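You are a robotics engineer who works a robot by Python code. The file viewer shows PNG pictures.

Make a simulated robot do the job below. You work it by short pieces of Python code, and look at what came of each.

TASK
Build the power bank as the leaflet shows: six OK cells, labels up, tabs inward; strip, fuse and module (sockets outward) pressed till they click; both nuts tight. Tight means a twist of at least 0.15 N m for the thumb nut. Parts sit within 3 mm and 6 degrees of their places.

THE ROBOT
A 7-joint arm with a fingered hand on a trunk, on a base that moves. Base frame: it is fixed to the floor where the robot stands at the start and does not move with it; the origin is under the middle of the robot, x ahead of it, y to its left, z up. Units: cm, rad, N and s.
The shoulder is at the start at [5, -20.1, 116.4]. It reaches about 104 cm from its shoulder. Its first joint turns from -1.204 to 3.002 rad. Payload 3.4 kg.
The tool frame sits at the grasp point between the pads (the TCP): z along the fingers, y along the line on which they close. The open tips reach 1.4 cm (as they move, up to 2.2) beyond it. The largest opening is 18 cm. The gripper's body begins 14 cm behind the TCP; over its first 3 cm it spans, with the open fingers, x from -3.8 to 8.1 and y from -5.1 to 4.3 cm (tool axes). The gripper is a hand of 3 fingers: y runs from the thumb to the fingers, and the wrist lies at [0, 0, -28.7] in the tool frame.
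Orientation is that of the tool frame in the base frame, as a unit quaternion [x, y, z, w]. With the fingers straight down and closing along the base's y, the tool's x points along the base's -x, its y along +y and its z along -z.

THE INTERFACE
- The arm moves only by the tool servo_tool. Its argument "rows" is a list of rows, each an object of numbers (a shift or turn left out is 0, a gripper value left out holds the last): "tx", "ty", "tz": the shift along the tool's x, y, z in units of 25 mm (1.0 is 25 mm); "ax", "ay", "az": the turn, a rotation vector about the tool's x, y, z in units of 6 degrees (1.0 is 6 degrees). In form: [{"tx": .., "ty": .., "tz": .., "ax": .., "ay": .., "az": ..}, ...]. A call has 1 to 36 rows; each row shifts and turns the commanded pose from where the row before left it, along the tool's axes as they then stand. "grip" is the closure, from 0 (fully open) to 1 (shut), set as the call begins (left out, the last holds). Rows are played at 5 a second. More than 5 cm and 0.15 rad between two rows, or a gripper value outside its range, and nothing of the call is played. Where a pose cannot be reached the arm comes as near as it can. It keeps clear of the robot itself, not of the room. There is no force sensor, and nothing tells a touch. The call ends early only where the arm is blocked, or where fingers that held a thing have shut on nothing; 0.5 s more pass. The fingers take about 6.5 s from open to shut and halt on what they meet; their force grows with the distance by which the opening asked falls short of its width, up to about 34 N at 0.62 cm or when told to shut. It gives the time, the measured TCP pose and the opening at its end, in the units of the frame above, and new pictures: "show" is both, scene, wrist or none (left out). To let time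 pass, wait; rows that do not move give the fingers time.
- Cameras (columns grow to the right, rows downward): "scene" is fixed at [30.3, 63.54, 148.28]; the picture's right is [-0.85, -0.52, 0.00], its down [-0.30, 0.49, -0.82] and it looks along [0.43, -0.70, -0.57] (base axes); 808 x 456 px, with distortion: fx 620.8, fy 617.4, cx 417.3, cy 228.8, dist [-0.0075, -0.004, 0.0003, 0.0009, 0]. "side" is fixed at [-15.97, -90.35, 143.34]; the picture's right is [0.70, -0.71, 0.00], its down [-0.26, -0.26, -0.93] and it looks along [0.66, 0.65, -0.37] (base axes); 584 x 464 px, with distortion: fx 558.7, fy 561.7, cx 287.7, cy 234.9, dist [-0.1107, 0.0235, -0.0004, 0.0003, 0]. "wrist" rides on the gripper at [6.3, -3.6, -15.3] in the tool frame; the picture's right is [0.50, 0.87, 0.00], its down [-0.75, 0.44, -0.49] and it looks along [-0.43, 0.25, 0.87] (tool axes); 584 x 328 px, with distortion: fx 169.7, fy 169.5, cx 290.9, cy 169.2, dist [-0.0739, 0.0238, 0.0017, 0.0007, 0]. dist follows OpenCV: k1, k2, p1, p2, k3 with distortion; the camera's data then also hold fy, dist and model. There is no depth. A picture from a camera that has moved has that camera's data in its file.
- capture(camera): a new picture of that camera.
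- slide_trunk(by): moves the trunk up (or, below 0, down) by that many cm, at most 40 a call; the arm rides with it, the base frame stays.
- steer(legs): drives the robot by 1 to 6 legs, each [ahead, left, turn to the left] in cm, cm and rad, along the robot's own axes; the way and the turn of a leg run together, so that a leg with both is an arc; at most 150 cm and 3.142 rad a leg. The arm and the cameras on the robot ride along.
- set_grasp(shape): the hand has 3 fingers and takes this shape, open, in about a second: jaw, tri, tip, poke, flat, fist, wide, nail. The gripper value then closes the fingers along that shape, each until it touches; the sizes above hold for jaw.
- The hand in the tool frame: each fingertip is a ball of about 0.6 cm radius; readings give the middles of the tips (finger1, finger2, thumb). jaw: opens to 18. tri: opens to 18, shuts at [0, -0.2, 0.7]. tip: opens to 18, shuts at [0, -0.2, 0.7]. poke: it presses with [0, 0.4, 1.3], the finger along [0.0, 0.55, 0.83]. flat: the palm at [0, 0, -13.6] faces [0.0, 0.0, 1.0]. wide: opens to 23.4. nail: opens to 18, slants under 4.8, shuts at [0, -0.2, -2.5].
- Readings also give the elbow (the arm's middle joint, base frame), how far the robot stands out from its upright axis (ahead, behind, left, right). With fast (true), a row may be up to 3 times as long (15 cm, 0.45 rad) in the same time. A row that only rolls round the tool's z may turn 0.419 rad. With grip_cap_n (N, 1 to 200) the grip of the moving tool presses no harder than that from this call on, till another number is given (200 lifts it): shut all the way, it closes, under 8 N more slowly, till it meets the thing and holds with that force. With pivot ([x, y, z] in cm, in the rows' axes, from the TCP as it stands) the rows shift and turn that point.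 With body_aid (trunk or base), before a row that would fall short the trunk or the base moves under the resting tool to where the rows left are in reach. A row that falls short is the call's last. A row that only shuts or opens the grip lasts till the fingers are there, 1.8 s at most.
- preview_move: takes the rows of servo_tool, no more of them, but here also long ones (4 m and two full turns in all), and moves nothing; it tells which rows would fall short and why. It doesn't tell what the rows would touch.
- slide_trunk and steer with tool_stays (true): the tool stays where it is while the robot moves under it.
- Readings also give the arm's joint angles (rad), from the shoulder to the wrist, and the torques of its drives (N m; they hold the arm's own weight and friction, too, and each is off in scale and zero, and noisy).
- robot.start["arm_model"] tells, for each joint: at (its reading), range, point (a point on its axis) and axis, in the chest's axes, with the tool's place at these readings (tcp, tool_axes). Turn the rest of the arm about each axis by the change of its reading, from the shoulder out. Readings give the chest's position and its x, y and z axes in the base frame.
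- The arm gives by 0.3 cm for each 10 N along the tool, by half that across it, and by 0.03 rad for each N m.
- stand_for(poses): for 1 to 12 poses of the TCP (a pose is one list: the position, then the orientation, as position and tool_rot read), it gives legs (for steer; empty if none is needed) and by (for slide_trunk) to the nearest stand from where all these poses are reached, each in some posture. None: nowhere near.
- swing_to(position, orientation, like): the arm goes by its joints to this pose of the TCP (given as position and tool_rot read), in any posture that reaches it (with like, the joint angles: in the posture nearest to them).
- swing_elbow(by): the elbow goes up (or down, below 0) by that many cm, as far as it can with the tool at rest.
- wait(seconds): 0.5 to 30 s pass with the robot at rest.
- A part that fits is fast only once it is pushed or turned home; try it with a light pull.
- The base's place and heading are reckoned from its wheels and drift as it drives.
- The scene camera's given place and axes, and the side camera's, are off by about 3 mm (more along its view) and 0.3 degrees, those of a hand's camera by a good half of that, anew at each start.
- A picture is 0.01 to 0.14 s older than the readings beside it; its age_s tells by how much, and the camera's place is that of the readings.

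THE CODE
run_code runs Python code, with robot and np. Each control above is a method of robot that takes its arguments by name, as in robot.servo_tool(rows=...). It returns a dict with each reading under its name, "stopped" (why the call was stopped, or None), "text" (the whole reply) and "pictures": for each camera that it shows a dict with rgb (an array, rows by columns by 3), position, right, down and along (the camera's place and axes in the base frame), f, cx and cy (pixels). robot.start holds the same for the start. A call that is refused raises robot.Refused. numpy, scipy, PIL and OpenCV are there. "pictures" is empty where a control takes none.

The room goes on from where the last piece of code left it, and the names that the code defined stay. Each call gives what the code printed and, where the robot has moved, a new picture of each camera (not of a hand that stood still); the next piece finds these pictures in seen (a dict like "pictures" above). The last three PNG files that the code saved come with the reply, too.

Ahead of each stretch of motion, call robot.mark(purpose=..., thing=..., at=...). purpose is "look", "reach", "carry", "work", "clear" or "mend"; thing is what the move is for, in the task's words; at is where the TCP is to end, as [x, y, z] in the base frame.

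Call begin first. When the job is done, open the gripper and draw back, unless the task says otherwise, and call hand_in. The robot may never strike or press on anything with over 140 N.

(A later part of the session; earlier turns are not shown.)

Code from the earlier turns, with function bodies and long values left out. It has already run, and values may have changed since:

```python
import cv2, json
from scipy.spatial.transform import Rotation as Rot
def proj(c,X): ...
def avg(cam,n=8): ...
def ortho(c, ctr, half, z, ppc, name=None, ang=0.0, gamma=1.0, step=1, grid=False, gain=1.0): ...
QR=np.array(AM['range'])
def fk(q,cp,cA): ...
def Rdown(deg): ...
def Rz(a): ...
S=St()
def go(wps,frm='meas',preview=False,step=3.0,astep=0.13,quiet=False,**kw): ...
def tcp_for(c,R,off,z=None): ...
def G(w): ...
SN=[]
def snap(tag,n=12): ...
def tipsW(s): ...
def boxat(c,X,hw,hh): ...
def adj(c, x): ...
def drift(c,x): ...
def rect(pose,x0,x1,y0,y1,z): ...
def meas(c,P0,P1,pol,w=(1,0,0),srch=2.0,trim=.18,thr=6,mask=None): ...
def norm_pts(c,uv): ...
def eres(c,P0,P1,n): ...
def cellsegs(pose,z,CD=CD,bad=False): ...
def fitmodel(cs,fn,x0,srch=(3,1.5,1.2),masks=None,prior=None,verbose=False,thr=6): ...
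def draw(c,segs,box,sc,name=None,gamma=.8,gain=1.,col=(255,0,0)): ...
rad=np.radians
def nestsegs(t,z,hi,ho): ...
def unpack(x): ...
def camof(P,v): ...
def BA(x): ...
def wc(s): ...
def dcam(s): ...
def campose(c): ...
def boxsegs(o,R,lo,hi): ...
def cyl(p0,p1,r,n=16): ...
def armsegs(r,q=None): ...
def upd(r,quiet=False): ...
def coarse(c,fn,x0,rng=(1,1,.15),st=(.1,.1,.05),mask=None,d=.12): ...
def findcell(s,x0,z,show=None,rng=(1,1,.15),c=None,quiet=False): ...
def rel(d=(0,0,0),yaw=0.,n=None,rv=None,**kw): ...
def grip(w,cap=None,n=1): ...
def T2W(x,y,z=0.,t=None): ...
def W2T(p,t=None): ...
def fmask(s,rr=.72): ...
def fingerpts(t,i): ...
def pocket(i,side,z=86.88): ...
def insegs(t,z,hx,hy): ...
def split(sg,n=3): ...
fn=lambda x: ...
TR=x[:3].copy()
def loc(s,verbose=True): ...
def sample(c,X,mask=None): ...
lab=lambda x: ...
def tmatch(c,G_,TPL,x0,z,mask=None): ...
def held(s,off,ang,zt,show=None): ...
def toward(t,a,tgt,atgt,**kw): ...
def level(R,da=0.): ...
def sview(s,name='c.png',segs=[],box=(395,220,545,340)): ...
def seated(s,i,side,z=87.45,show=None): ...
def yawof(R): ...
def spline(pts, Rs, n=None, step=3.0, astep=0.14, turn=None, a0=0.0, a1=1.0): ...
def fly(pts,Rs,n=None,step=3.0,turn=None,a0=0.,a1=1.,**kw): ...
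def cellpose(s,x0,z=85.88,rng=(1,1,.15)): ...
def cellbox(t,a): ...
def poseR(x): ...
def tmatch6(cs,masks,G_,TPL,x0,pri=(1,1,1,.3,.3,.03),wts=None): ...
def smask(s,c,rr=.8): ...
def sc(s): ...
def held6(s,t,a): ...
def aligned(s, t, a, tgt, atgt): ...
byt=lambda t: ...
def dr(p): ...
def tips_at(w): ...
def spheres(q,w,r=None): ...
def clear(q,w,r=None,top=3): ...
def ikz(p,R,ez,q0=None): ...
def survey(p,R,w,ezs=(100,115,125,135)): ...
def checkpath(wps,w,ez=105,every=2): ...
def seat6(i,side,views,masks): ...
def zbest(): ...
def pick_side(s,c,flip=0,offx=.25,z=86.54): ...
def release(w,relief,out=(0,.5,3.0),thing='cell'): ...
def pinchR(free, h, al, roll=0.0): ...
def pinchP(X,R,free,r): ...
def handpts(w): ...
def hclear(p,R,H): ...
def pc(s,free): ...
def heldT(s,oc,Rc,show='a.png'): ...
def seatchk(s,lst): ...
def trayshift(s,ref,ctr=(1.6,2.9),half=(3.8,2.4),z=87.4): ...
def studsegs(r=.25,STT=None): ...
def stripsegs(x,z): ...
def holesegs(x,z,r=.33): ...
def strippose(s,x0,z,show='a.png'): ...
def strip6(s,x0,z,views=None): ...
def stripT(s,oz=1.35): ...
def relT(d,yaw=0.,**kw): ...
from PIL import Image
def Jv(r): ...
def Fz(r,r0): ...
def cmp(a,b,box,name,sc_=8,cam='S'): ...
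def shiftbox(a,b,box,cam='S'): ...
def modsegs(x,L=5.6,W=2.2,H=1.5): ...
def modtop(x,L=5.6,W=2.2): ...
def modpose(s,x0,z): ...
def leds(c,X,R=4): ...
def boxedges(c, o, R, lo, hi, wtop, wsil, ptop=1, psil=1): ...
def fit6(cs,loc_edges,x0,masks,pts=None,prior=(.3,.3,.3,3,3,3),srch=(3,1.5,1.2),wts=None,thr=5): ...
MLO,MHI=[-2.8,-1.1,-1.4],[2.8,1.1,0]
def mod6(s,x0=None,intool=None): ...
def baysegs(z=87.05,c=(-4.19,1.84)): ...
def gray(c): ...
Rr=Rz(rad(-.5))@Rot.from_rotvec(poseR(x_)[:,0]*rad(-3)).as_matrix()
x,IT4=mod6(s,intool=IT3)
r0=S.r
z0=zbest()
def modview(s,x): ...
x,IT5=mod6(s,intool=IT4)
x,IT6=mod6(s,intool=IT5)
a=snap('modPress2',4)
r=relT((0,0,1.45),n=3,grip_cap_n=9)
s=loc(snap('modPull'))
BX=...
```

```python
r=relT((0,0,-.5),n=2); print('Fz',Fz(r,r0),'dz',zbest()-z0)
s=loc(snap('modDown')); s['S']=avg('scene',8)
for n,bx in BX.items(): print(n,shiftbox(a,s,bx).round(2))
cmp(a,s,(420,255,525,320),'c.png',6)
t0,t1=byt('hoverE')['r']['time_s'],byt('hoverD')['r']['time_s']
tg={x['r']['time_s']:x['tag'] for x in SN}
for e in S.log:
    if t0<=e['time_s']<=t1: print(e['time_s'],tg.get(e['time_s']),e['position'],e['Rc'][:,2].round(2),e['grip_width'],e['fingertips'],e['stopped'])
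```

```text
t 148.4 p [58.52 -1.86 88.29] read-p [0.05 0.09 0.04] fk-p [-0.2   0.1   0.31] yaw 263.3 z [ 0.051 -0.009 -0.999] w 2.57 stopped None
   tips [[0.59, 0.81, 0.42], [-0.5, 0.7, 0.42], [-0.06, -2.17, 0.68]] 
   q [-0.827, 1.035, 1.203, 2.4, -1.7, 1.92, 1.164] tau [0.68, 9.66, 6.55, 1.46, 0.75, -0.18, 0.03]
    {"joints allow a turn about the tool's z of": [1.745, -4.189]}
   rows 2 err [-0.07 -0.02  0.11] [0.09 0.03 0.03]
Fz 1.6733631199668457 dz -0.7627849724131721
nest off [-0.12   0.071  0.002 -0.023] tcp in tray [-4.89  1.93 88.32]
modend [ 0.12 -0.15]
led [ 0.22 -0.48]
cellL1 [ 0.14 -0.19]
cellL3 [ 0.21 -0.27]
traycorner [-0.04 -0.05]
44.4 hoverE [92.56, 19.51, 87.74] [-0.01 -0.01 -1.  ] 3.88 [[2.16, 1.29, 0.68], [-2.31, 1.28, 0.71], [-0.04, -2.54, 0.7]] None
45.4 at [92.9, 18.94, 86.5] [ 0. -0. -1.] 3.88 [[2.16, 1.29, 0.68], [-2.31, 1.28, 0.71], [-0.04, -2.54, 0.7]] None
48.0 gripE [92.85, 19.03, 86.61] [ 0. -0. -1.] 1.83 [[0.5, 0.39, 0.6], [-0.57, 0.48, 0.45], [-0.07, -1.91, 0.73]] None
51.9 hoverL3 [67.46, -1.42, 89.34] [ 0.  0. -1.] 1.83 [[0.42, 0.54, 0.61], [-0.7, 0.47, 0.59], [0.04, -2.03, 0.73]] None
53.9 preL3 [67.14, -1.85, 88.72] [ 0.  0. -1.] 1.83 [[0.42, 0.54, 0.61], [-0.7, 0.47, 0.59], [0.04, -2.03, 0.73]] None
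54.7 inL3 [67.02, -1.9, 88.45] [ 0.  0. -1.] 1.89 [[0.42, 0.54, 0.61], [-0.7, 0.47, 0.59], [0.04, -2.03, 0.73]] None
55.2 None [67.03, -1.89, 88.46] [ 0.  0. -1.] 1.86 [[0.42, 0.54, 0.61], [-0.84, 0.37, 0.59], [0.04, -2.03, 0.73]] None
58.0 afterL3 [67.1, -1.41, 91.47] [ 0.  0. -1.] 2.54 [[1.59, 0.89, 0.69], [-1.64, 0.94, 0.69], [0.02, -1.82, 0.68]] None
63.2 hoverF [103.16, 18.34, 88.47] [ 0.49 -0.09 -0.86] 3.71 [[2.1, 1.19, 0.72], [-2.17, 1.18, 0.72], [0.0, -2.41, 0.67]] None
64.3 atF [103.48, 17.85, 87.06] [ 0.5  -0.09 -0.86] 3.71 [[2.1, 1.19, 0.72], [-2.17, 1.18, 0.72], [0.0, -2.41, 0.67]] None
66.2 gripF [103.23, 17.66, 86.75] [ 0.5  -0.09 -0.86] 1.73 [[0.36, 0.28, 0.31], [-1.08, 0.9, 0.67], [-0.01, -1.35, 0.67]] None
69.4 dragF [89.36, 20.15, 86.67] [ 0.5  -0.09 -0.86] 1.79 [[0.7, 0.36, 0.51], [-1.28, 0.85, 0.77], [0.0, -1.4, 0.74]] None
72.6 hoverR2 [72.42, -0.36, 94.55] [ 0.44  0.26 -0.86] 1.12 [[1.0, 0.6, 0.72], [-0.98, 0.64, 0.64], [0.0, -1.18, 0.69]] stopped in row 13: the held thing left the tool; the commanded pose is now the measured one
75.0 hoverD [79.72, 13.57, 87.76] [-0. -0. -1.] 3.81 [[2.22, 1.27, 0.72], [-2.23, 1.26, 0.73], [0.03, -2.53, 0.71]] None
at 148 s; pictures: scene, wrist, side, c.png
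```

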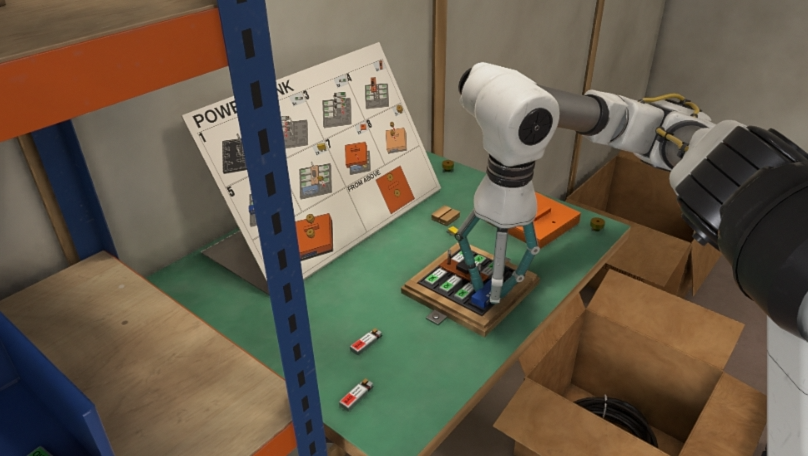

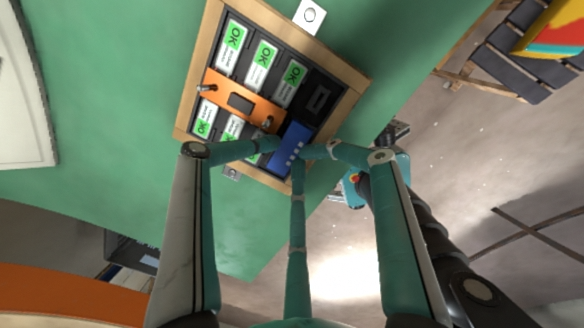

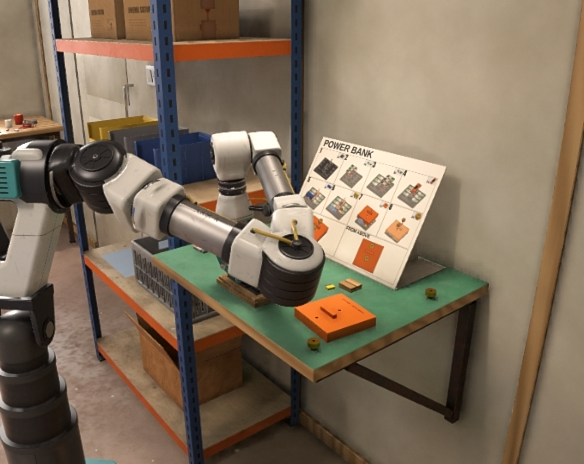

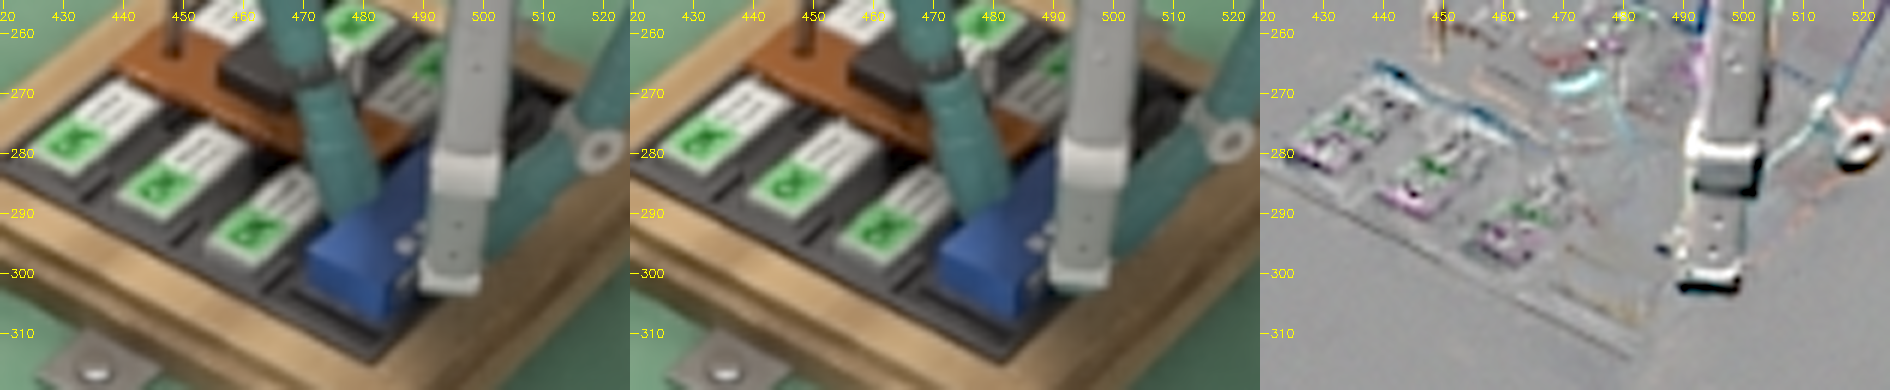

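```python
F0=np.array([73.0,-16.45,85.5]); B0=np.array([76.5,-19.55,86.2])
def views(X,n=10,ext=1.5):
    o=[]
    for i,s in enumerate(SN):
        c=wc(s); d=X-c['position']; u=proj(c,X)
        if 15<u[0]<569 and 15<u[1]<313 and d@c['along']>0:
            uu=proj(c,X+np.array([[a,b,0] for a in(-ext,0,ext) for b in(-ext,0,ext)])).astype(int).clip([0,0],[583,327])
            if fmask(s)[uu[:,1],uu[:,0]].sum()==0: o.append((round(float(d@c['along']),1),i,s['tag'],(-d).round(0).tolist()))
    return sorted(o)[:n]
for v in views(F0,25): print(v)
```

```text
(14.1, 63, 'hoverM', [-2.0, 8.0, 19.0])
(14.3, 49, 'inR3', [-3.0, 2.0, 18.0])
(14.6, 48, 'preR3', [-3.0, 2.0, 18.0])
(14.9, 45, 'at', [-12.0, 20.0, 16.0])
(14.9, 46, 'gripC', [-12.0, 20.0, 16.0])
(14.9, 66, 'liftM', [-2.0, 9.0, 20.0])
(15.1, 47, 'hoverR3', [-3.0, 2.0, 19.0])
(16.4, 44, 'hoverC', [-12.0, 20.0, 18.0])
(17.1, 50, 'afterR3', [-3.0, 1.0, 21.0])
(19.7, 13, 'hoverL2', [-1.0, 20.0, 19.0])
(19.9, 14, 'preL2', [-2.0, 20.0, 18.0])
(20.0, 15, 'inL2', [-2.0, 20.0, 18.0])
(20.0, 16, 'inL2b', [-2.0, 20.0, 18.0])
(21.1, 61, 'stripPress2', [-14.0, 10.0, 19.0])
(22.6, 17, 'afterL2', [-2.0, 21.0, 21.0])
(25.4, 35, 'inR1', [-14.0, 16.0, 18.0])
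(25.5, 34, 'preR1', [-14.0, 15.0, 18.0])
(26.0, 33, 'hoverR1', [-14.0, 15.0, 19.0])
(27.6, 36, 'afterR1', [-14.0, 15.0, 21.0])
(28.2, 19, 'at', [27.0, 36.0, 16.0])
(28.2, 20, 'gripE', [27.0, 36.0, 16.0])
(28.9, 29, 'hoverR2', [-8.0, 19.0, 24.0])
(29.7, 18, 'hoverE', [27.0, 37.0, 18.0])
at 148 s; pictures: none, as the robot has not moved
```

```python
def fusesegs(o,R,W=1.9,H=1.2,T=.6,BL=.7,sp=.72,bw=.52):
    # origin: body centre; x along the width, y toward the blades, z across the thickness
    sg=boxsegs(o,R,[-W/2,-H/2,-T/2],[W/2,H/2,T/2])
    for k in(-1,1):
        P=[o+R@np.array(v) for v in([k*sp,H/2,0],[k*sp,H/2+BL,0],[k*(sp-bw),H/2+BL,0],[k*(sp-bw),H/2,0])]
        sg+=[(P[i],P[i+1]) for i in range(3)]
    return sg
sD=dict(S=avg('scene',12),D=avg('side',12))
FV=[wc(SN[i]) for i in(63,47,45,13,61,33)]+[sc(sD),dcam(sD)]
def showF(x,cs=FV,name='a.png',h=14,lines=True,gr=False):
    ims=[]
    for c in cs:
        o=np.array([x[0],x[1],85.15+x[5]/2]) if len(x)<7 else np.array([x[0],x[1],x[6]-x[5]/2])
        hh=int(np.clip(1.7*c['f']/((o-c['position'])@c['along']),9,22))
        ims.append(cv2.resize(draw(gray(c) if gr else c,fusesegs(o,Rz(x[2]),x[3],x[4],x[5]) if lines else [],boxat(c,o,hh,hh),int(220/hh)+1),(440,440),interpolation=cv2.INTER_AREA))
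    Image.fromarray(np.vstack([np.hstack(ims[:4]),np.hstack(ims[4:])])).save(name)
xf=[73.0,-16.45,rad(-20),1.9,1.2,.6]
showF(xf); showF(xf,name='b.png',lines=False)
```

```text
at 148 s; pictures: a.png, b.png
```

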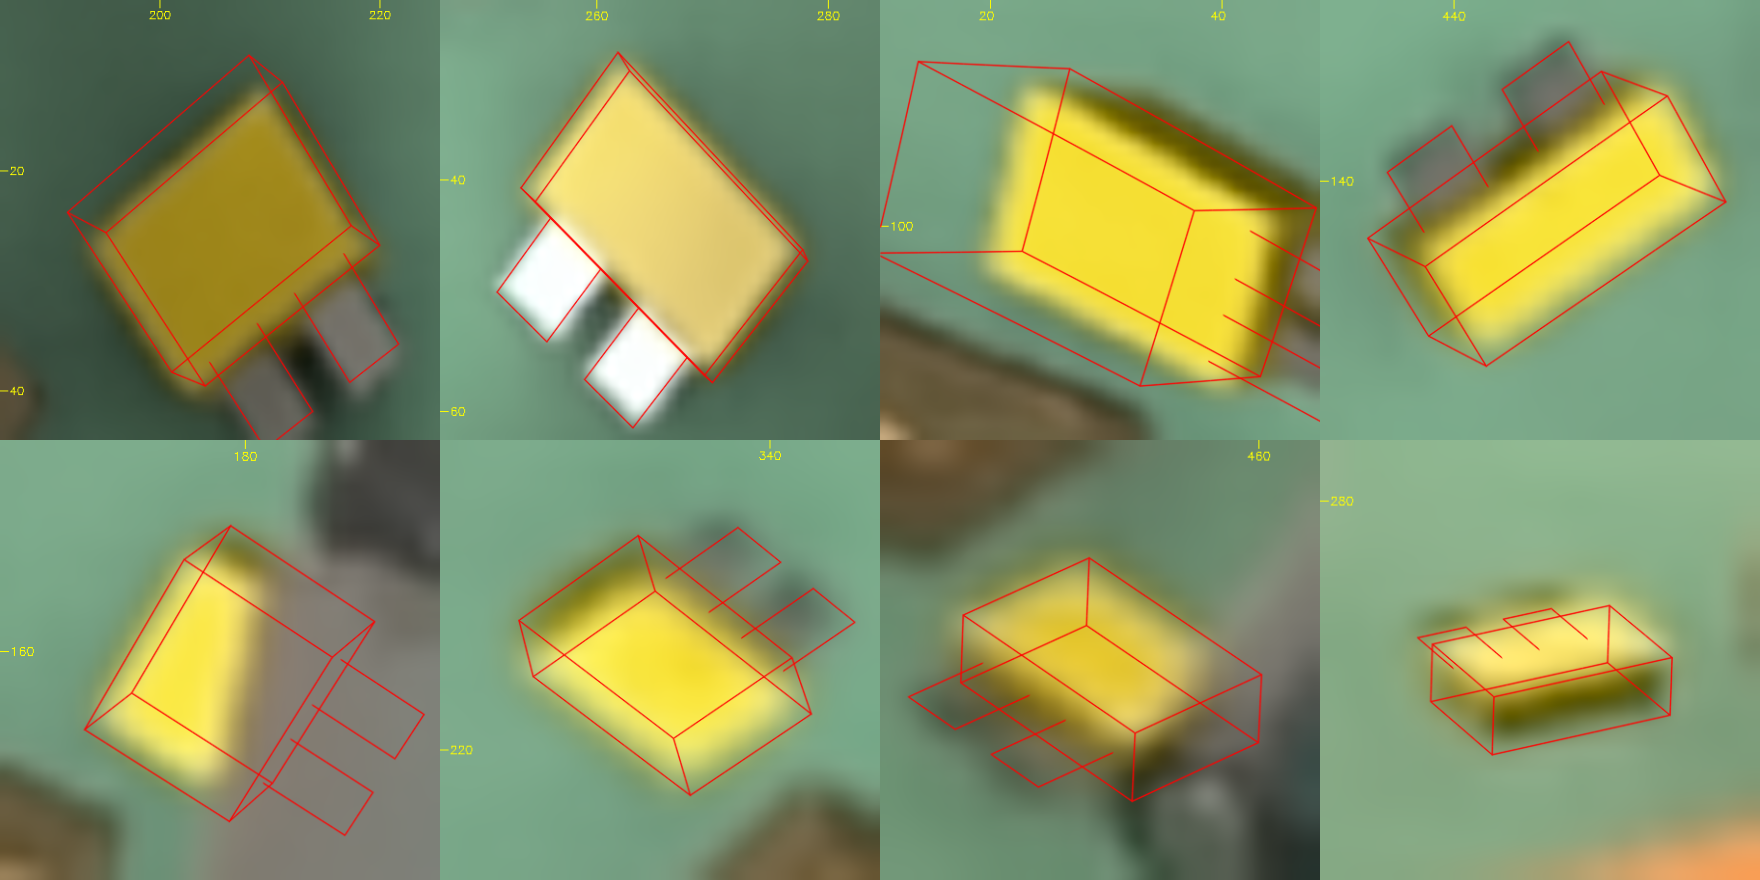

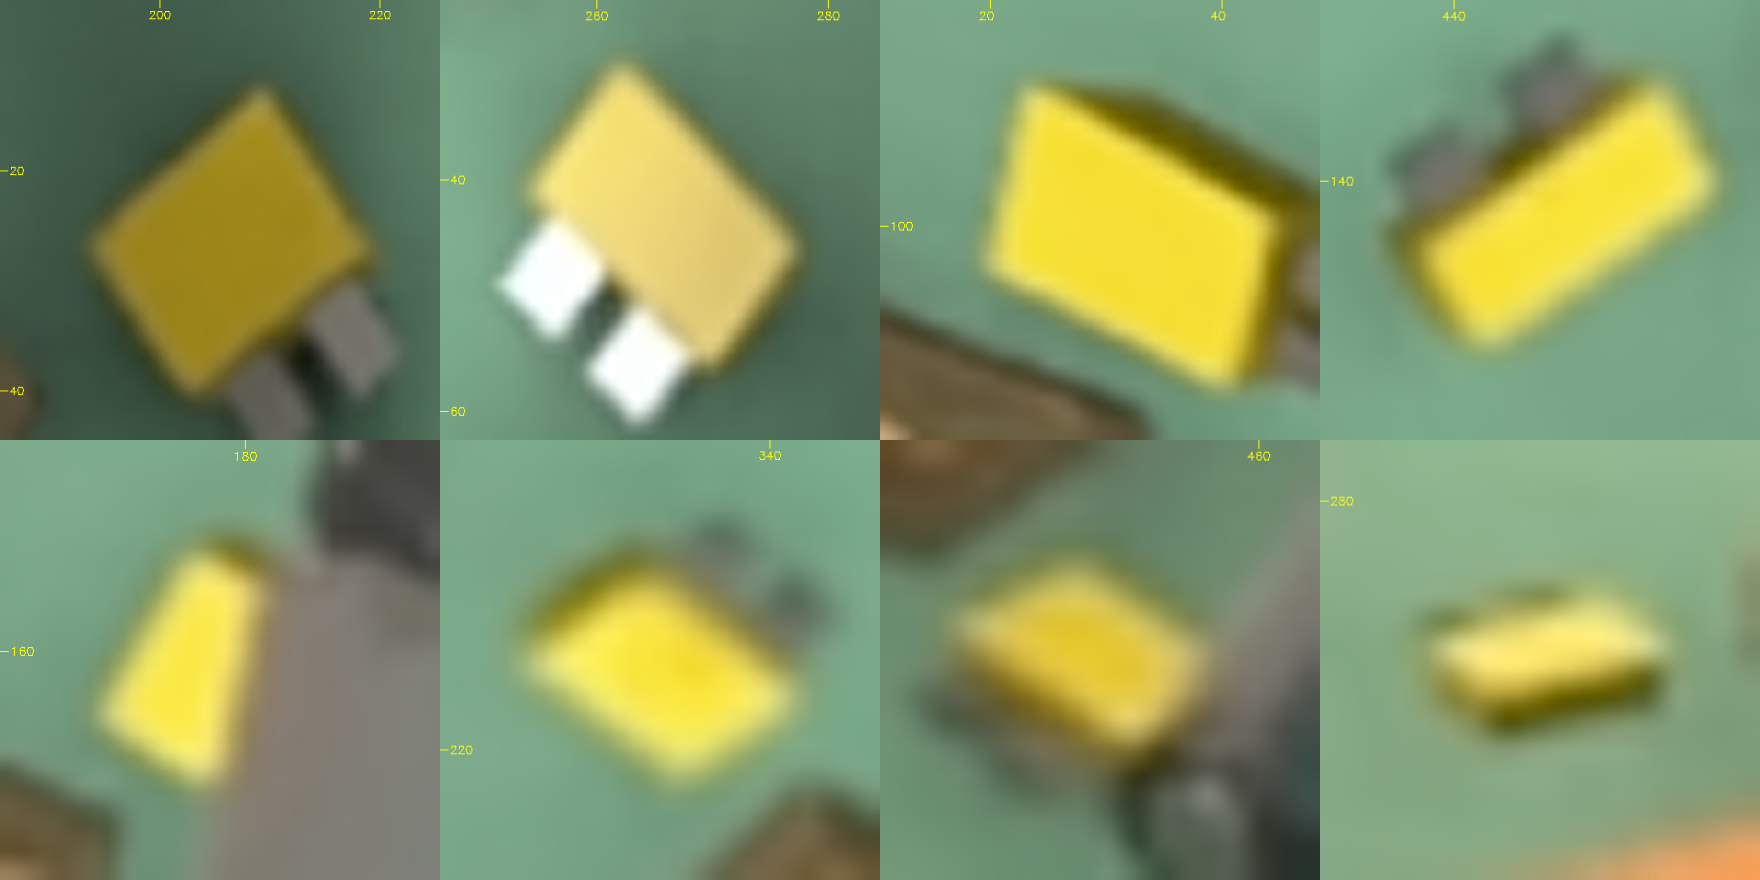

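```python
vb=views(B0,8,2.2); print(vb)
ims=[ortho(wc(SN[v[1]]),B0,3,86.2,70,ang=TR[2],grid=True,gamma=.8) for v in vb[:6]]+[ortho(sc(byt('hoverM')),B0,3,86.2,70,ang=TR[2],grid=True),ortho(dcam(sD),B0,3,86.2,70,ang=TR[2],grid=True)]
Image.fromarray(np.vstack([np.hstack(ims[:4]),np.hstack(ims[4:])])).save('a.png')
print(QR)
def leanR(yaw,al):
    R=Rdown(yaw); return R@Rot.from_rotvec([rad(al),0,0]).as_matrix()
Rl=leanR(263.2,70); print(Rl.round(2))
pl=np.array([75.9,-19.5,87.9])
q=None
for ez in (80,90,100,110,120,130):
    q=None
    for al in (0,20,40,55,70):
        q,e=ikz(pl,leanR(263.2,al),ez,q)
    pts=fk(q,S.r['chest position'],S.r['chest axes'])[2]
    print(ez,q.round(2),round(e,2),pts[3].round(0),pts[5].round(0),clear(q,2,top=5))
```

```text
[(11.9, 64, 'atM', [-5.0, 12.0, 16.0]), (11.9, 65, 'gripM', [-5.0, 12.0, 16.0]), (13.8, 63, 'hoverM', [-5.0, 11.0, 18.0]), (14.7, 66, 'liftM', [-5.0, 12.0, 19.0]), (18.1, 13, 'hoverL2', [-5.0, 23.0, 18.0]), (18.5, 14, 'preL2', [-5.0, 23.0, 17.0]), (18.6, 16, 'inL2b', [-5.0, 24.0, 17.0]), (18.7, 15, 'inL2', [-5.0, 24.0, 17.0])]
[[-1.15192  2.96706]
 [-0.40143  2.56563]
 [-2.56563  2.56563]
 [ 0.03491  2.51327]
 [-2.86234  2.86234]
 [-2.00713  2.00713]
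 [-3.00197  3.00197]]
[[-0.12 -0.34  0.93]
 [-0.99  0.04 -0.11]
 [ 0.   -0.94 -0.34]]
80 [-0.25 -0.12  1.45  2.31 -2.3   0.96 -0.41] 0.0 [20. -5. 80.] [ 49. -16.  98.] [(-15.9, 'elbow', 'bench'), (-13.4, 'upper', 'bench'), (-9.9, 'fore', 'bench'), (1.1, 'hand', 'bench'), (3.5, 'wrist', 'bench')]
90 [-0.74  0.09  1.22  2.34 -2.5   0.69  0.22] 0.0 [ 14. -21.  90.] [ 49. -16.  98.] [(-5.9, 'elbow', 'bench'), (-3.4, 'upper', 'bench'), (-1.4, 'fore', 'bench'), (1.1, 'hand', 'bench'), (5.9, 'f0', 'leaf')]
100 [-1.04  0.29  1.15  2.39 -2.81  0.64  0.8 ] 0.0 [ 15. -29. 100.] [ 49. -16.  98.] [(1.1, 'hand', 'bench'), (4.1, 'elbow', 'bench'), (5.5, 'wrist', 'bench'), (5.9, 'f0', 'leaf'), (5.9, 'f1', 'leaf')]
110 [-1.09  0.32  1.14  2.4  -2.86  0.64  0.9 ] 0.08 [ 16. -31. 102.] [ 49. -16.  98.] [(1.2, 'hand', 'bench'), (5.6, 'wrist', 'bench'), (5.9, 'f0', 'leaf'), (5.9, 'f1', 'leaf'), (5.9, 'f2', 'leaf')]
120 [-1.1   0.33  1.15  2.4  -2.86  0.64  0.91] 0.16 [ 16. -31. 102.] [ 49. -16.  98.] [(1.3, 'hand', 'bench'), (5.7, 'wrist', 'bench'), (5.9, 'f0', 'leaf'), (5.9, 'f1', 'leaf'), (5.9, 'f2', 'leaf')]
130 [-1.11  0.33  1.15  2.4  -2.86  0.64  0.92] 0.25 [ 16. -31. 103.] [ 49. -16.  98.] [(1.3, 'hand', 'bench'), (5.7, 'wrist', 'bench'), (5.9, 'f0', 'leaf'), (5.9, 'f1', 'leaf'), (6.0, 'f2', 'leaf')]
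at 148 s; pictures: a.png
```

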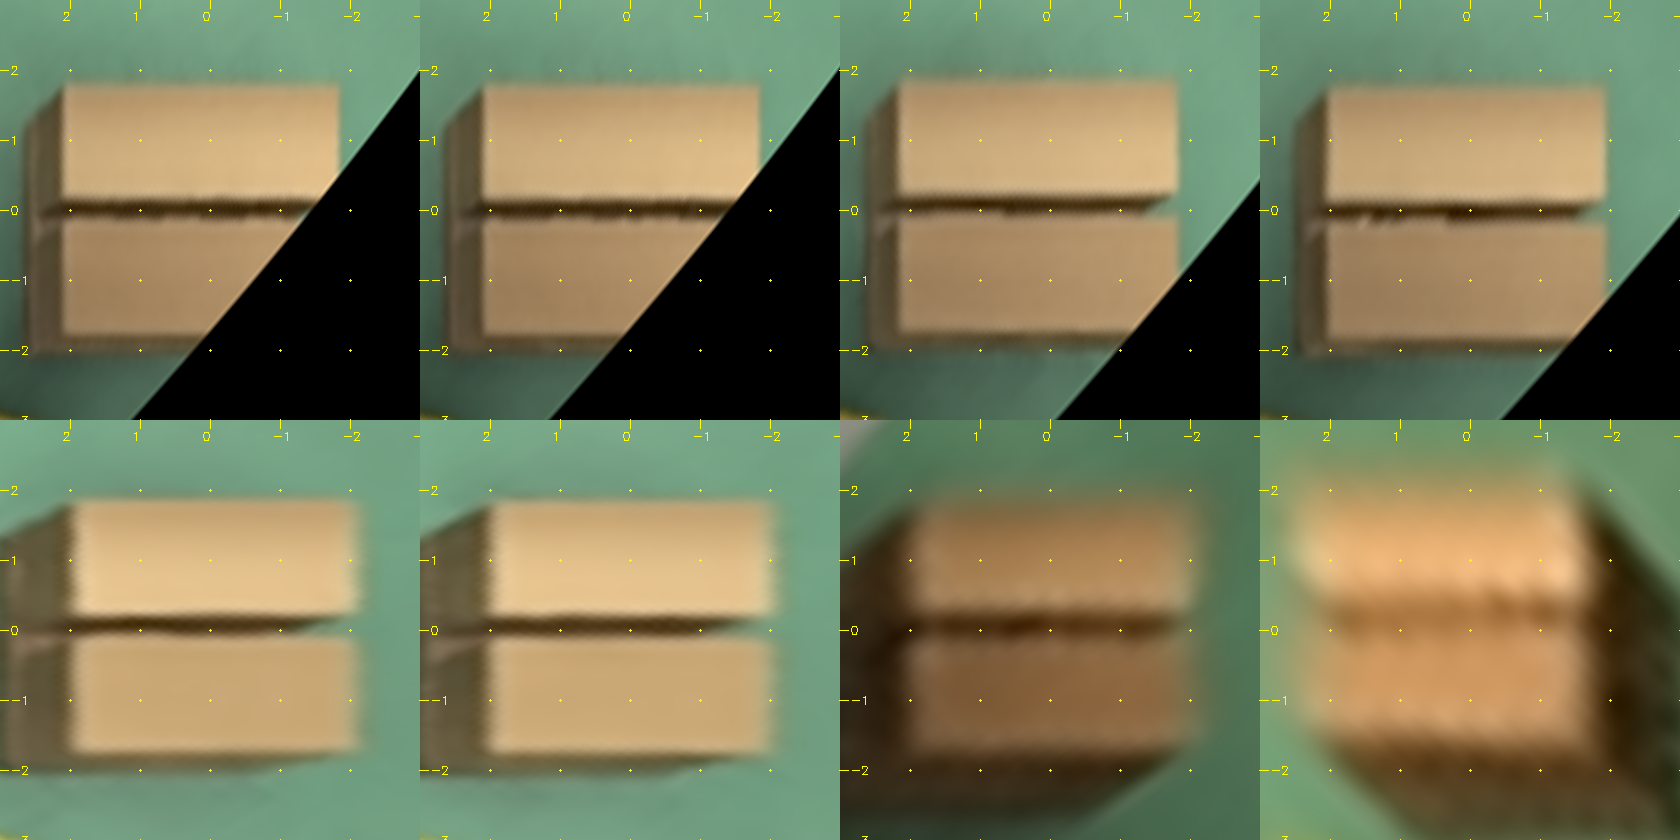

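```python
FU=np.array([72.99,-16.47]); Rf=Rdown(160.); pf=tcp_for(FU,Rf,(0,1.05),86.5); print(pf)
wps=[(S.p+[0,0,6],None,50),(pf+[0,0,7],Rdown(212),50),(pf,Rf,50),(pf+[0,0,3],None,50)]
for u in np.linspace(.1,1,10): wps.append(((pf+[0,0,4])*(1-u)+u*(pl+[0,0,3]),leanR(160+103.2*u,70*u),50))
wps.append((pl,None,50))
go(wps,preview=True,astep=3)
q=None
for w in wps[2:]:
    if w[1] is not None: Rr=w[1]
    q,e=ikz(w[0],Rr,98,q); pts=fk(q,S.r['chest position'],S.r['chest axes'])[2]; print(q.round(2),round(e,2),pts[3].round(0),pts[5].round(0),clear(q,2,top=3))
```

```text
[ 72.63087885 -17.45667725  86.5       ]
15 every row is in reach
fingertips at the last pose, as now bent (base frame): [[75.9, -20.2, 87.0], [76.0, -19.1, 87.0], [77.2, -19.7, 89.7]]
[-0.68  0.96  1.26  1.8  -1.94  2.01  2.25] 0.01 [ 43. -31. 102.] [ 72. -17. 116.] [(5.7, 'elbow', 'bench'), (6.4, 'f1', 'leaf'), (8.2, 'upper', 'bench')]
[-0.78  1.01  1.35  1.79 -1.86  2.01  2.29] 0.02 [ 43. -32. 104.] [ 72. -17. 119.] [(7.8, 'f1', 'leaf'), (8.5, 'elbow', 'bench'), (10.4, 'f2', 'leaf')]
[-0.91  1.1   1.38  1.81 -1.86  2.01  2.18] 0.03 [ 45. -33. 108.] [ 73. -14. 119.] [(8.1, 'f1', 'leaf'), (10.3, 'f2', 'leaf'), (11.3, 'f0', 'leaf')]
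[-0.98  1.14  1.39  1.86 -1.92  2.01  2.06] 0.04 [ 46. -32. 110.] [ 73. -11. 119.] [(8.1, 'f1', 'leaf'), (9.7, 'f2', 'leaf'), (11.1, 'f0', 'leaf')]
[-1.03  1.16  1.39  1.94 -2.01  2.01  1.95] 0.05 [ 46. -32. 110.] [ 71.  -8. 118.] [(8.1, 'f1', 'leaf'), (9.3, 'f2', 'leaf'), (10.8, 'f0', 'leaf')]
[-1.02  1.15  1.36  2.05 -2.13  2.01  1.83] 0.05 [ 46. -33. 110.] [ 69.  -6. 116.] [(8.1, 'f1', 'leaf'), (8.8, 'f2', 'leaf'), (10.4, 'f0', 'leaf')]
[-0.94  1.09  1.3   2.19 -2.29  2.01  1.66] 0.05 [ 45. -33. 108.] [ 65.  -4. 115.] [(7.9, 'f1', 'leaf'), (8.4, 'f2', 'leaf'), (9.9, 'f0', 'leaf')]
[-0.75  0.94  1.19  2.33 -2.53  2.01  1.38] 0.03 [ 41. -32. 102.] [ 61.  -4. 112.] [(6.0, 'elbow', 'bench'), (7.7, 'f1', 'leaf'), (8.1, 'f2', 'leaf')]
[-0.73  0.76  1.2   2.45 -2.68  1.85  1.14] 0.0 [ 36. -31.  98.] [ 57.  -5. 110.] [(2.2, 'elbow', 'bench'), (4.7, 'upper', 'bench'), (7.5, 'f1', 'leaf')]
[-0.89  0.62  1.25  2.51 -2.72  1.52  1.05] 0.08 [ 29. -32.  99.] [ 54.  -8. 107.] [(3.2, 'elbow', 'bench'), (5.7, 'upper', 'bench'), (7.3, 'f1', 'leaf')]
[-0.94  0.41  1.25  2.51 -2.74  1.13  0.86] 0.0 [ 21. -30.  98.] [ 51. -12. 104.] [(2.2, 'elbow', 'bench'), (4.7, 'upper', 'bench'), (5.9, 'hand', 'bench')]
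[-0.98  0.25  1.24  2.41 -2.63  0.7   0.62] 0.0 [ 15. -28.  98.] [ 49. -16. 101.] [(2.2, 'elbow', 'bench'), (4.1, 'hand', 'bench'), (4.7, 'upper', 'bench')]
[-0.98  0.25  1.16  2.38 -2.74  0.64  0.68] 0.0 [ 15. -28.  98.] [ 49. -16.  98.] [(1.1, 'hand', 'bench'), (2.1, 'elbow', 'bench'), (4.6, 'upper', 'bench')]
at 148 s; pictures: scene, wrist, side
```

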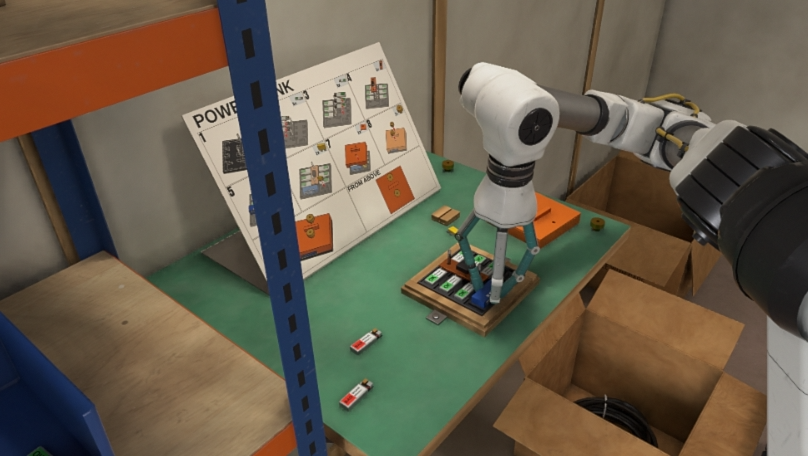

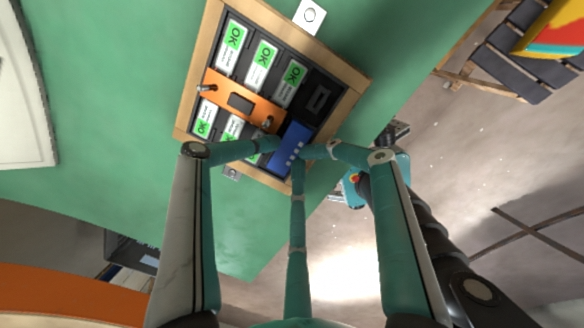

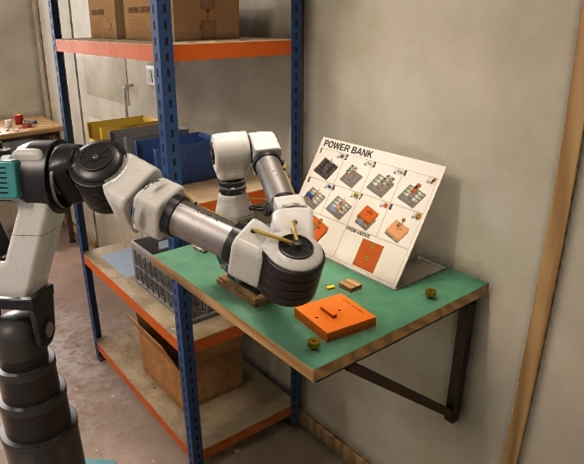

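```python
robot.mark(purpose='clear',thing='module',at=[58.5,-1.9,92.])
p=S.p+Rz(TR[2])@[.05,0,.02]
go([(p,None),(p,None),(p,None),(p+[0,0,.05],None),(p+[0,0,.15],None),(p+[0,0,.5],None),(p+[0,0,1.7],None),(p+[0,0,3.7],None)],grip=G(3.6))
s=snap('afterMod',4); s['S']=avg('scene',6)
for n,bx in BX.items(): print(n,shiftbox(byt('modDown'),s,bx).round(2))
def F2W(x,y,z,fu=None,a=None): return np.array([*(FU if fu is None else fu),z])+Rz(rad(-20) if a is None else a)@[x,y,0]
ph=F2W(.1,-.15,88.0)
robot.mark(purpose='reach',thing='fuse',at=[float(v) for v in F2W(.1,-.15,86.6)])
fly([S.p+[.8,-.8,2.],[66,-9.5,94.],ph+[-.5,.5,4.5],ph],Rf,step=2.8,grip=G(3.2))
s=snap('hoverFu'); sview(s,'c.png',box=(395,190,545,340))
```

```text
t 151.1 p [58.63 -1.9  91.9 ] read-p [-0.16  0.12  0.06] fk-p [-0.45  0.2   0.38] yaw 263.2 z [ 0.053 -0.01  -0.999] w 3.7 stopped None
   tips [[2.05, 1.37, 0.72], [-2.16, 1.33, 0.79], [0.06, -2.46, 0.68]] 
   q [-0.808, 1.086, 1.286, 2.388, -1.606, 1.988, 1.203] tau [1.85, 10.47, 6.78, 1.28, 0.67, -0.07, 0.0]
    {"joints allow a turn about the tool's z of": [1.745, -4.189]}
   rows 8 err [ 0.06 -0.04 -0.11] [-0.06 -0.11 -0.14]
modend [ 0.39 -0.3 ]
led [0.04 0.04]
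cellL1 [-0.25 -0.11]
cellL3 [-0. -0.]
traycorner [-0.16  0.01]
t 154.3 p [ 72.82 -16.68  87.9 ] read-p [0.13 0.08 0.21] fk-p [-0.31  0.14  0.57] yaw 159.7 z [-0.005  0.003 -1.   ] w 3.15 stopped None
   tips [[1.86, 1.08, 0.7], [-1.85, 1.12, 0.66], [-0.04, -2.4, 0.8]] 
   q [-0.904, 1.031, 1.349, 1.789, -1.798, 1.894, 2.327] tau [0.62, 11.8, 8.98, 2.67, 0.57, -0.09, -0.01]
    {"joints allow a turn about the tool's z of": [0.698, -5.236]}
   rows 13 err [-0.21 -0.04 -0.1 ] [ 0.19  0.29 -0.31]
at 154 s; pictures: scene, wrist, side, c.png
```

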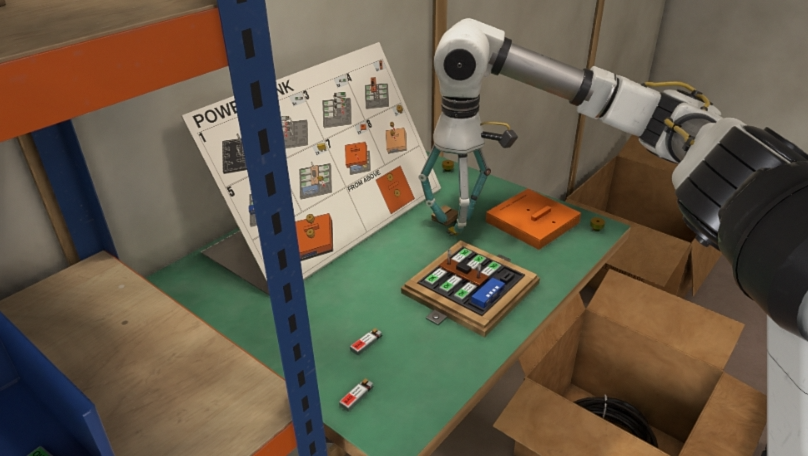

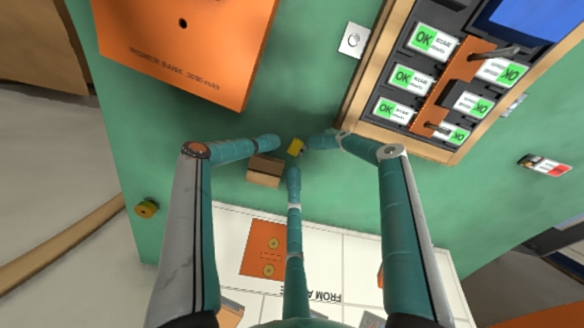

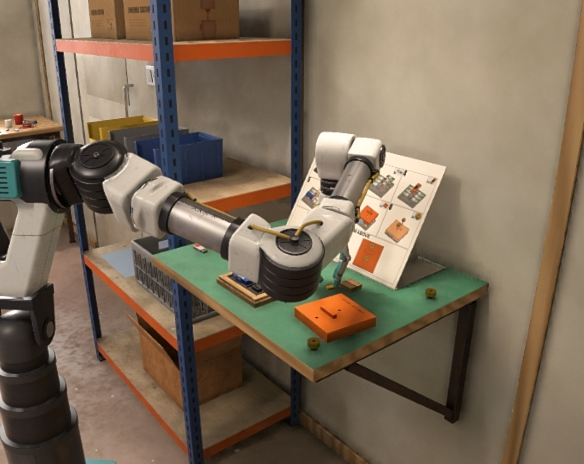

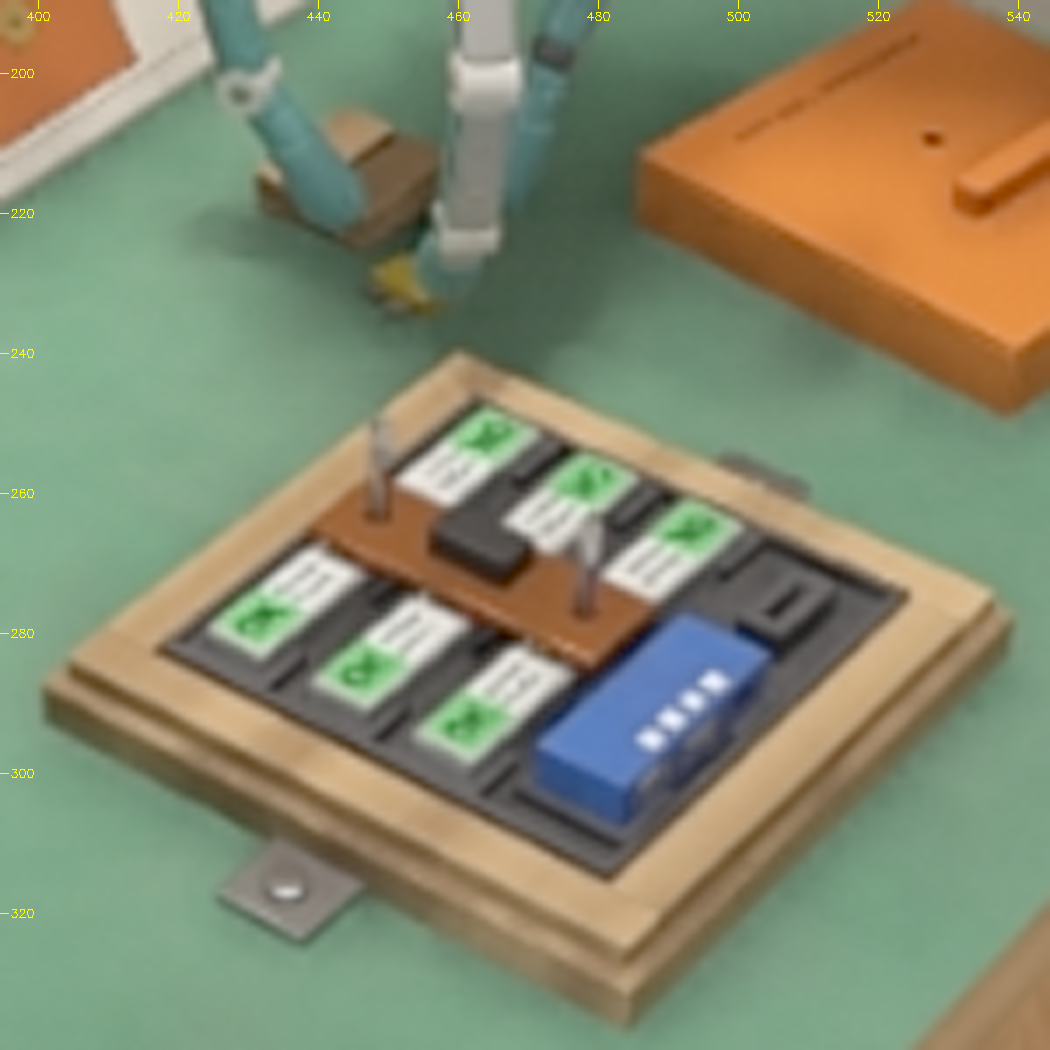

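```python
s=loc(s)
ZF=85.65; ZB=86.15
YW=(.8,.5,-.3)
def fusetop(x,z=ZF,W=1.9,H=1.2): return [(a,b,1,YW) for a,b in rect(x,-W/2,W/2,-H/2,H/2,z)]
def blocksegs(b,z=ZB): return boxsegs(np.array([*b[:2],z]),Rz(TR[2]),[-1.8,-2,-1],[-.16,2,0])+boxsegs(np.array([*b[:2],z]),Rz(TR[2]),[.16,-2,-1],[1.8,2,0])
def blocktop(x,z=ZB,hs=.16): return [(a,b,1,(1.,-.4,0)) for a,b in rect([x[0],x[1],TR[2]],-1.8,-hs,-2,2,z)+rect([x[0],x[1],TR[2]],hs,1.8,-2,2,z)]
def fusepose(s,x0,co=True):
    c=wc(s); m=fmask(s)
    if co: x0=coarse(c,fusetop,x0,(.6,.6,.4),(.08,.08,.08),mask=m)
    y=fitmodel(c,fusetop,x0,srch=(2,1.2,1.2),masks=[m],verbose=True)
    o=np.array([*y[:2],ZF]); T=(tipsW(s)-o)@Rz(y[2])
    print('fuse',y[:2].round(2),np.degrees(y[2]).round(1),'in tool',(s['R'].T@(o-s['p'])).round(2),'\n tips in fuse frame',T.round(2).tolist())
    return y
fy=fusepose(s,[*FU,rad(-20)])
bl=fitmodel([wc(s),sc(byt('hoverM')),wc(byt('hoverR1')),wc(byt('hoverL2'))],lambda x:blocktop(x,x[2],x[3]),[76.5,-19.5,ZB,.16],verbose=True); print(bl.round(2))
BL=fitmodel(wc(s),blocktop,bl[:2],masks=[fmask(s)],verbose=True); print(BL.round(2))
print('corner in fuse frame',Rz(fy[2]).T@(np.array([*BL,0])+Rz(TR[2])@[-1.8,2,0]-[*fy[:2],0]))
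def showfu(s,fy,name='a.png'):
    o=np.array([*fy[:2],ZF-.25]); sg=fusesegs(o,Rz(fy[2]),T=.5,BL=.65)+blocksegs(BL)
    Image.fromarray(np.hstack([draw(wc(s),sg,(245,115,325,195),11),draw(sc(s),sg,boxat(sc(s),o,20,20),22)])).save(name)
showfu(s,fy)
```

```text
nest off [-0.149  0.027 -0.002  0.056] tcp in tray [ 11.11 -11.03  87.84]
n [[7, 4, 6, 4]] med 0.1
fuse [ 72.92 -16.45] -17.5 in tool [0.14 0.19 2.19] 
 tips in fuse frame [[-1.67, 0.97, 1.5], [2.04, 0.83, 1.52], [0.06, -2.6, 1.39]]
n [[5, 14, 5, 15, 3, 14, 4, 12], [3, 6, 3, 6, 3, 6, 3, 6], [3, 8, 3, 8, 3, 8, 3, 8], [7, 0, 7, 10, 8, 4, 8, 11]] med 0.24
[ 76.43 -19.49  86.28   0.24]
n [[5, 14, 5, 15, 4, 14, 4, 14]] med 0.19
[ 76.45 -19.45]
corner in fuse frame [ 2.12068257 -0.16747841  0.        ]
at 154 s; pictures: a.png
```

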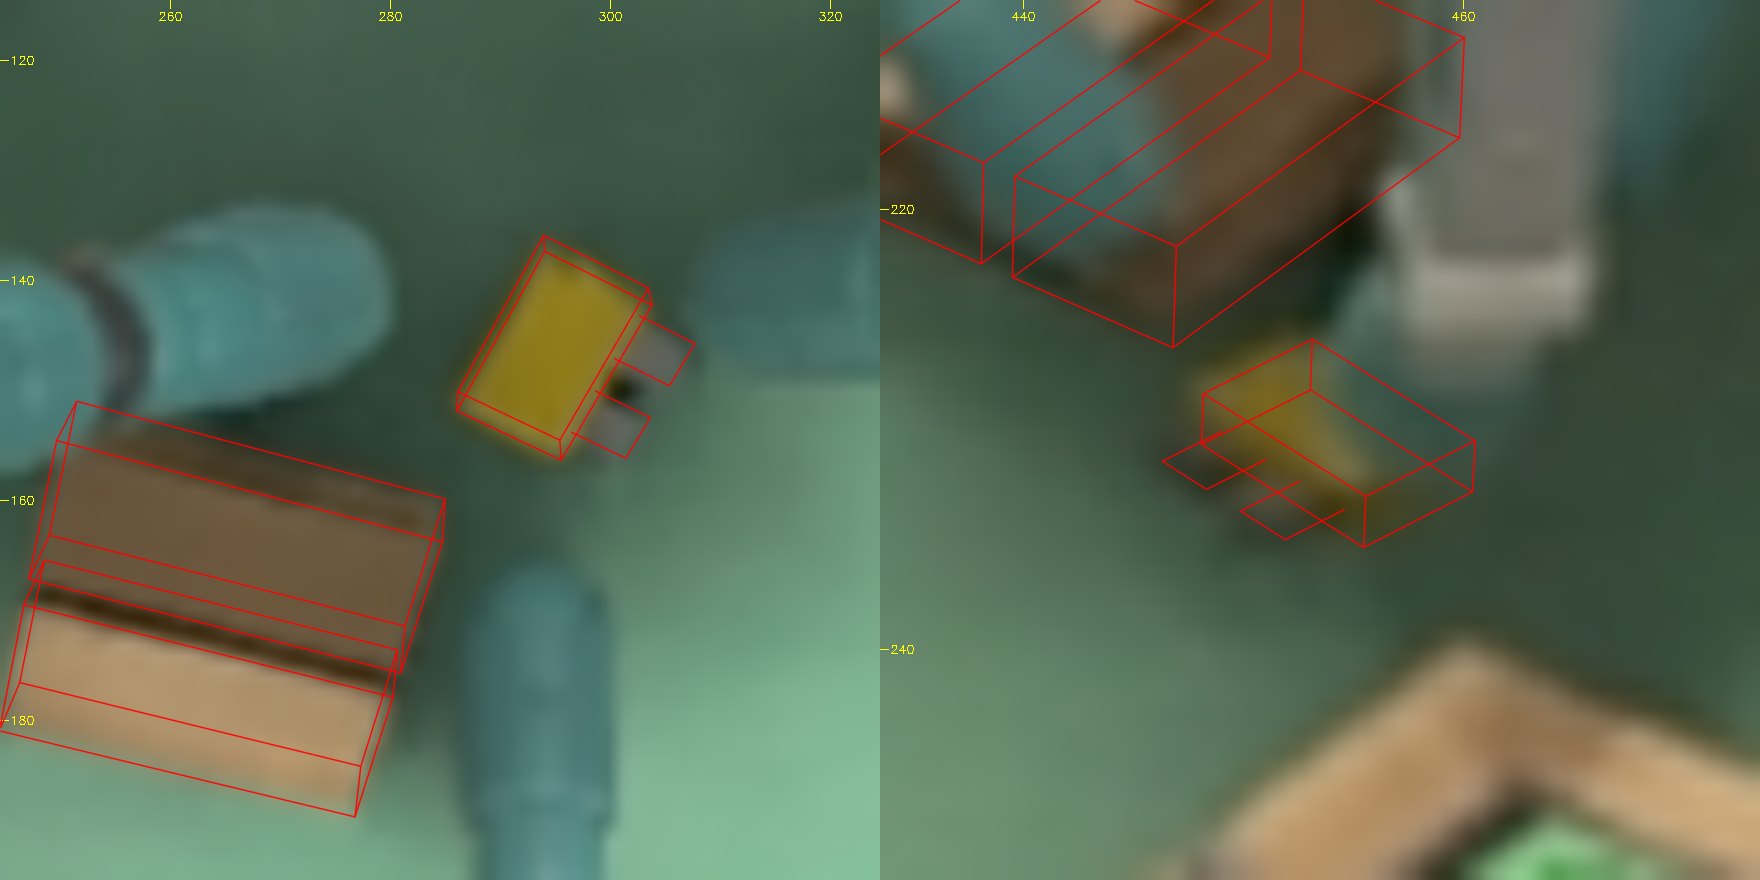

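```python
def ballsegs(c,X,r=.66,n=20):
    a=X-c['position']; a=a/np.linalg.norm(a); u=np.cross(a,[.1,.2,.9]); u/=np.linalg.norm(u); v=np.cross(a,u); t=np.linspace(0,2*np.pi,n+1)
    P=X+r*(np.cos(t)[:,None]*u+np.sin(t)[:,None]*v); return [(P[i],P[i+1]) for i in range(n)]
def showtips(s,name='b.png',extra=[],hs=(35,22,16)):
    T=tipsW(s); ims=[]
    for c,h in zip((wc(s),sc(s),dcam(s)),hs):
        ims.append(cv2.resize(draw(c,sum([ballsegs(c,X) for X in T],[])+extra,boxat(c,T.mean(0),h,h),int(320/h)+1),(640,640),interpolation=cv2.INTER_AREA))
    im=np.hstack(ims)
    if name: Image.fromarray(im).save(name)
    return im
s['S']=avg('scene',10); s['D']=avg('side',10)
Image.fromarray(np.vstack([showtips(s,None,blocksegs(BL)),showtips(loc(byt('atM')),None)])).save('a.png')
```

```text
nest off [ 0.056 -0.006 -0.002  0.16 ] tcp in tray [13.1   2.93 86.63]
at 154 s; pictures: a.png
```

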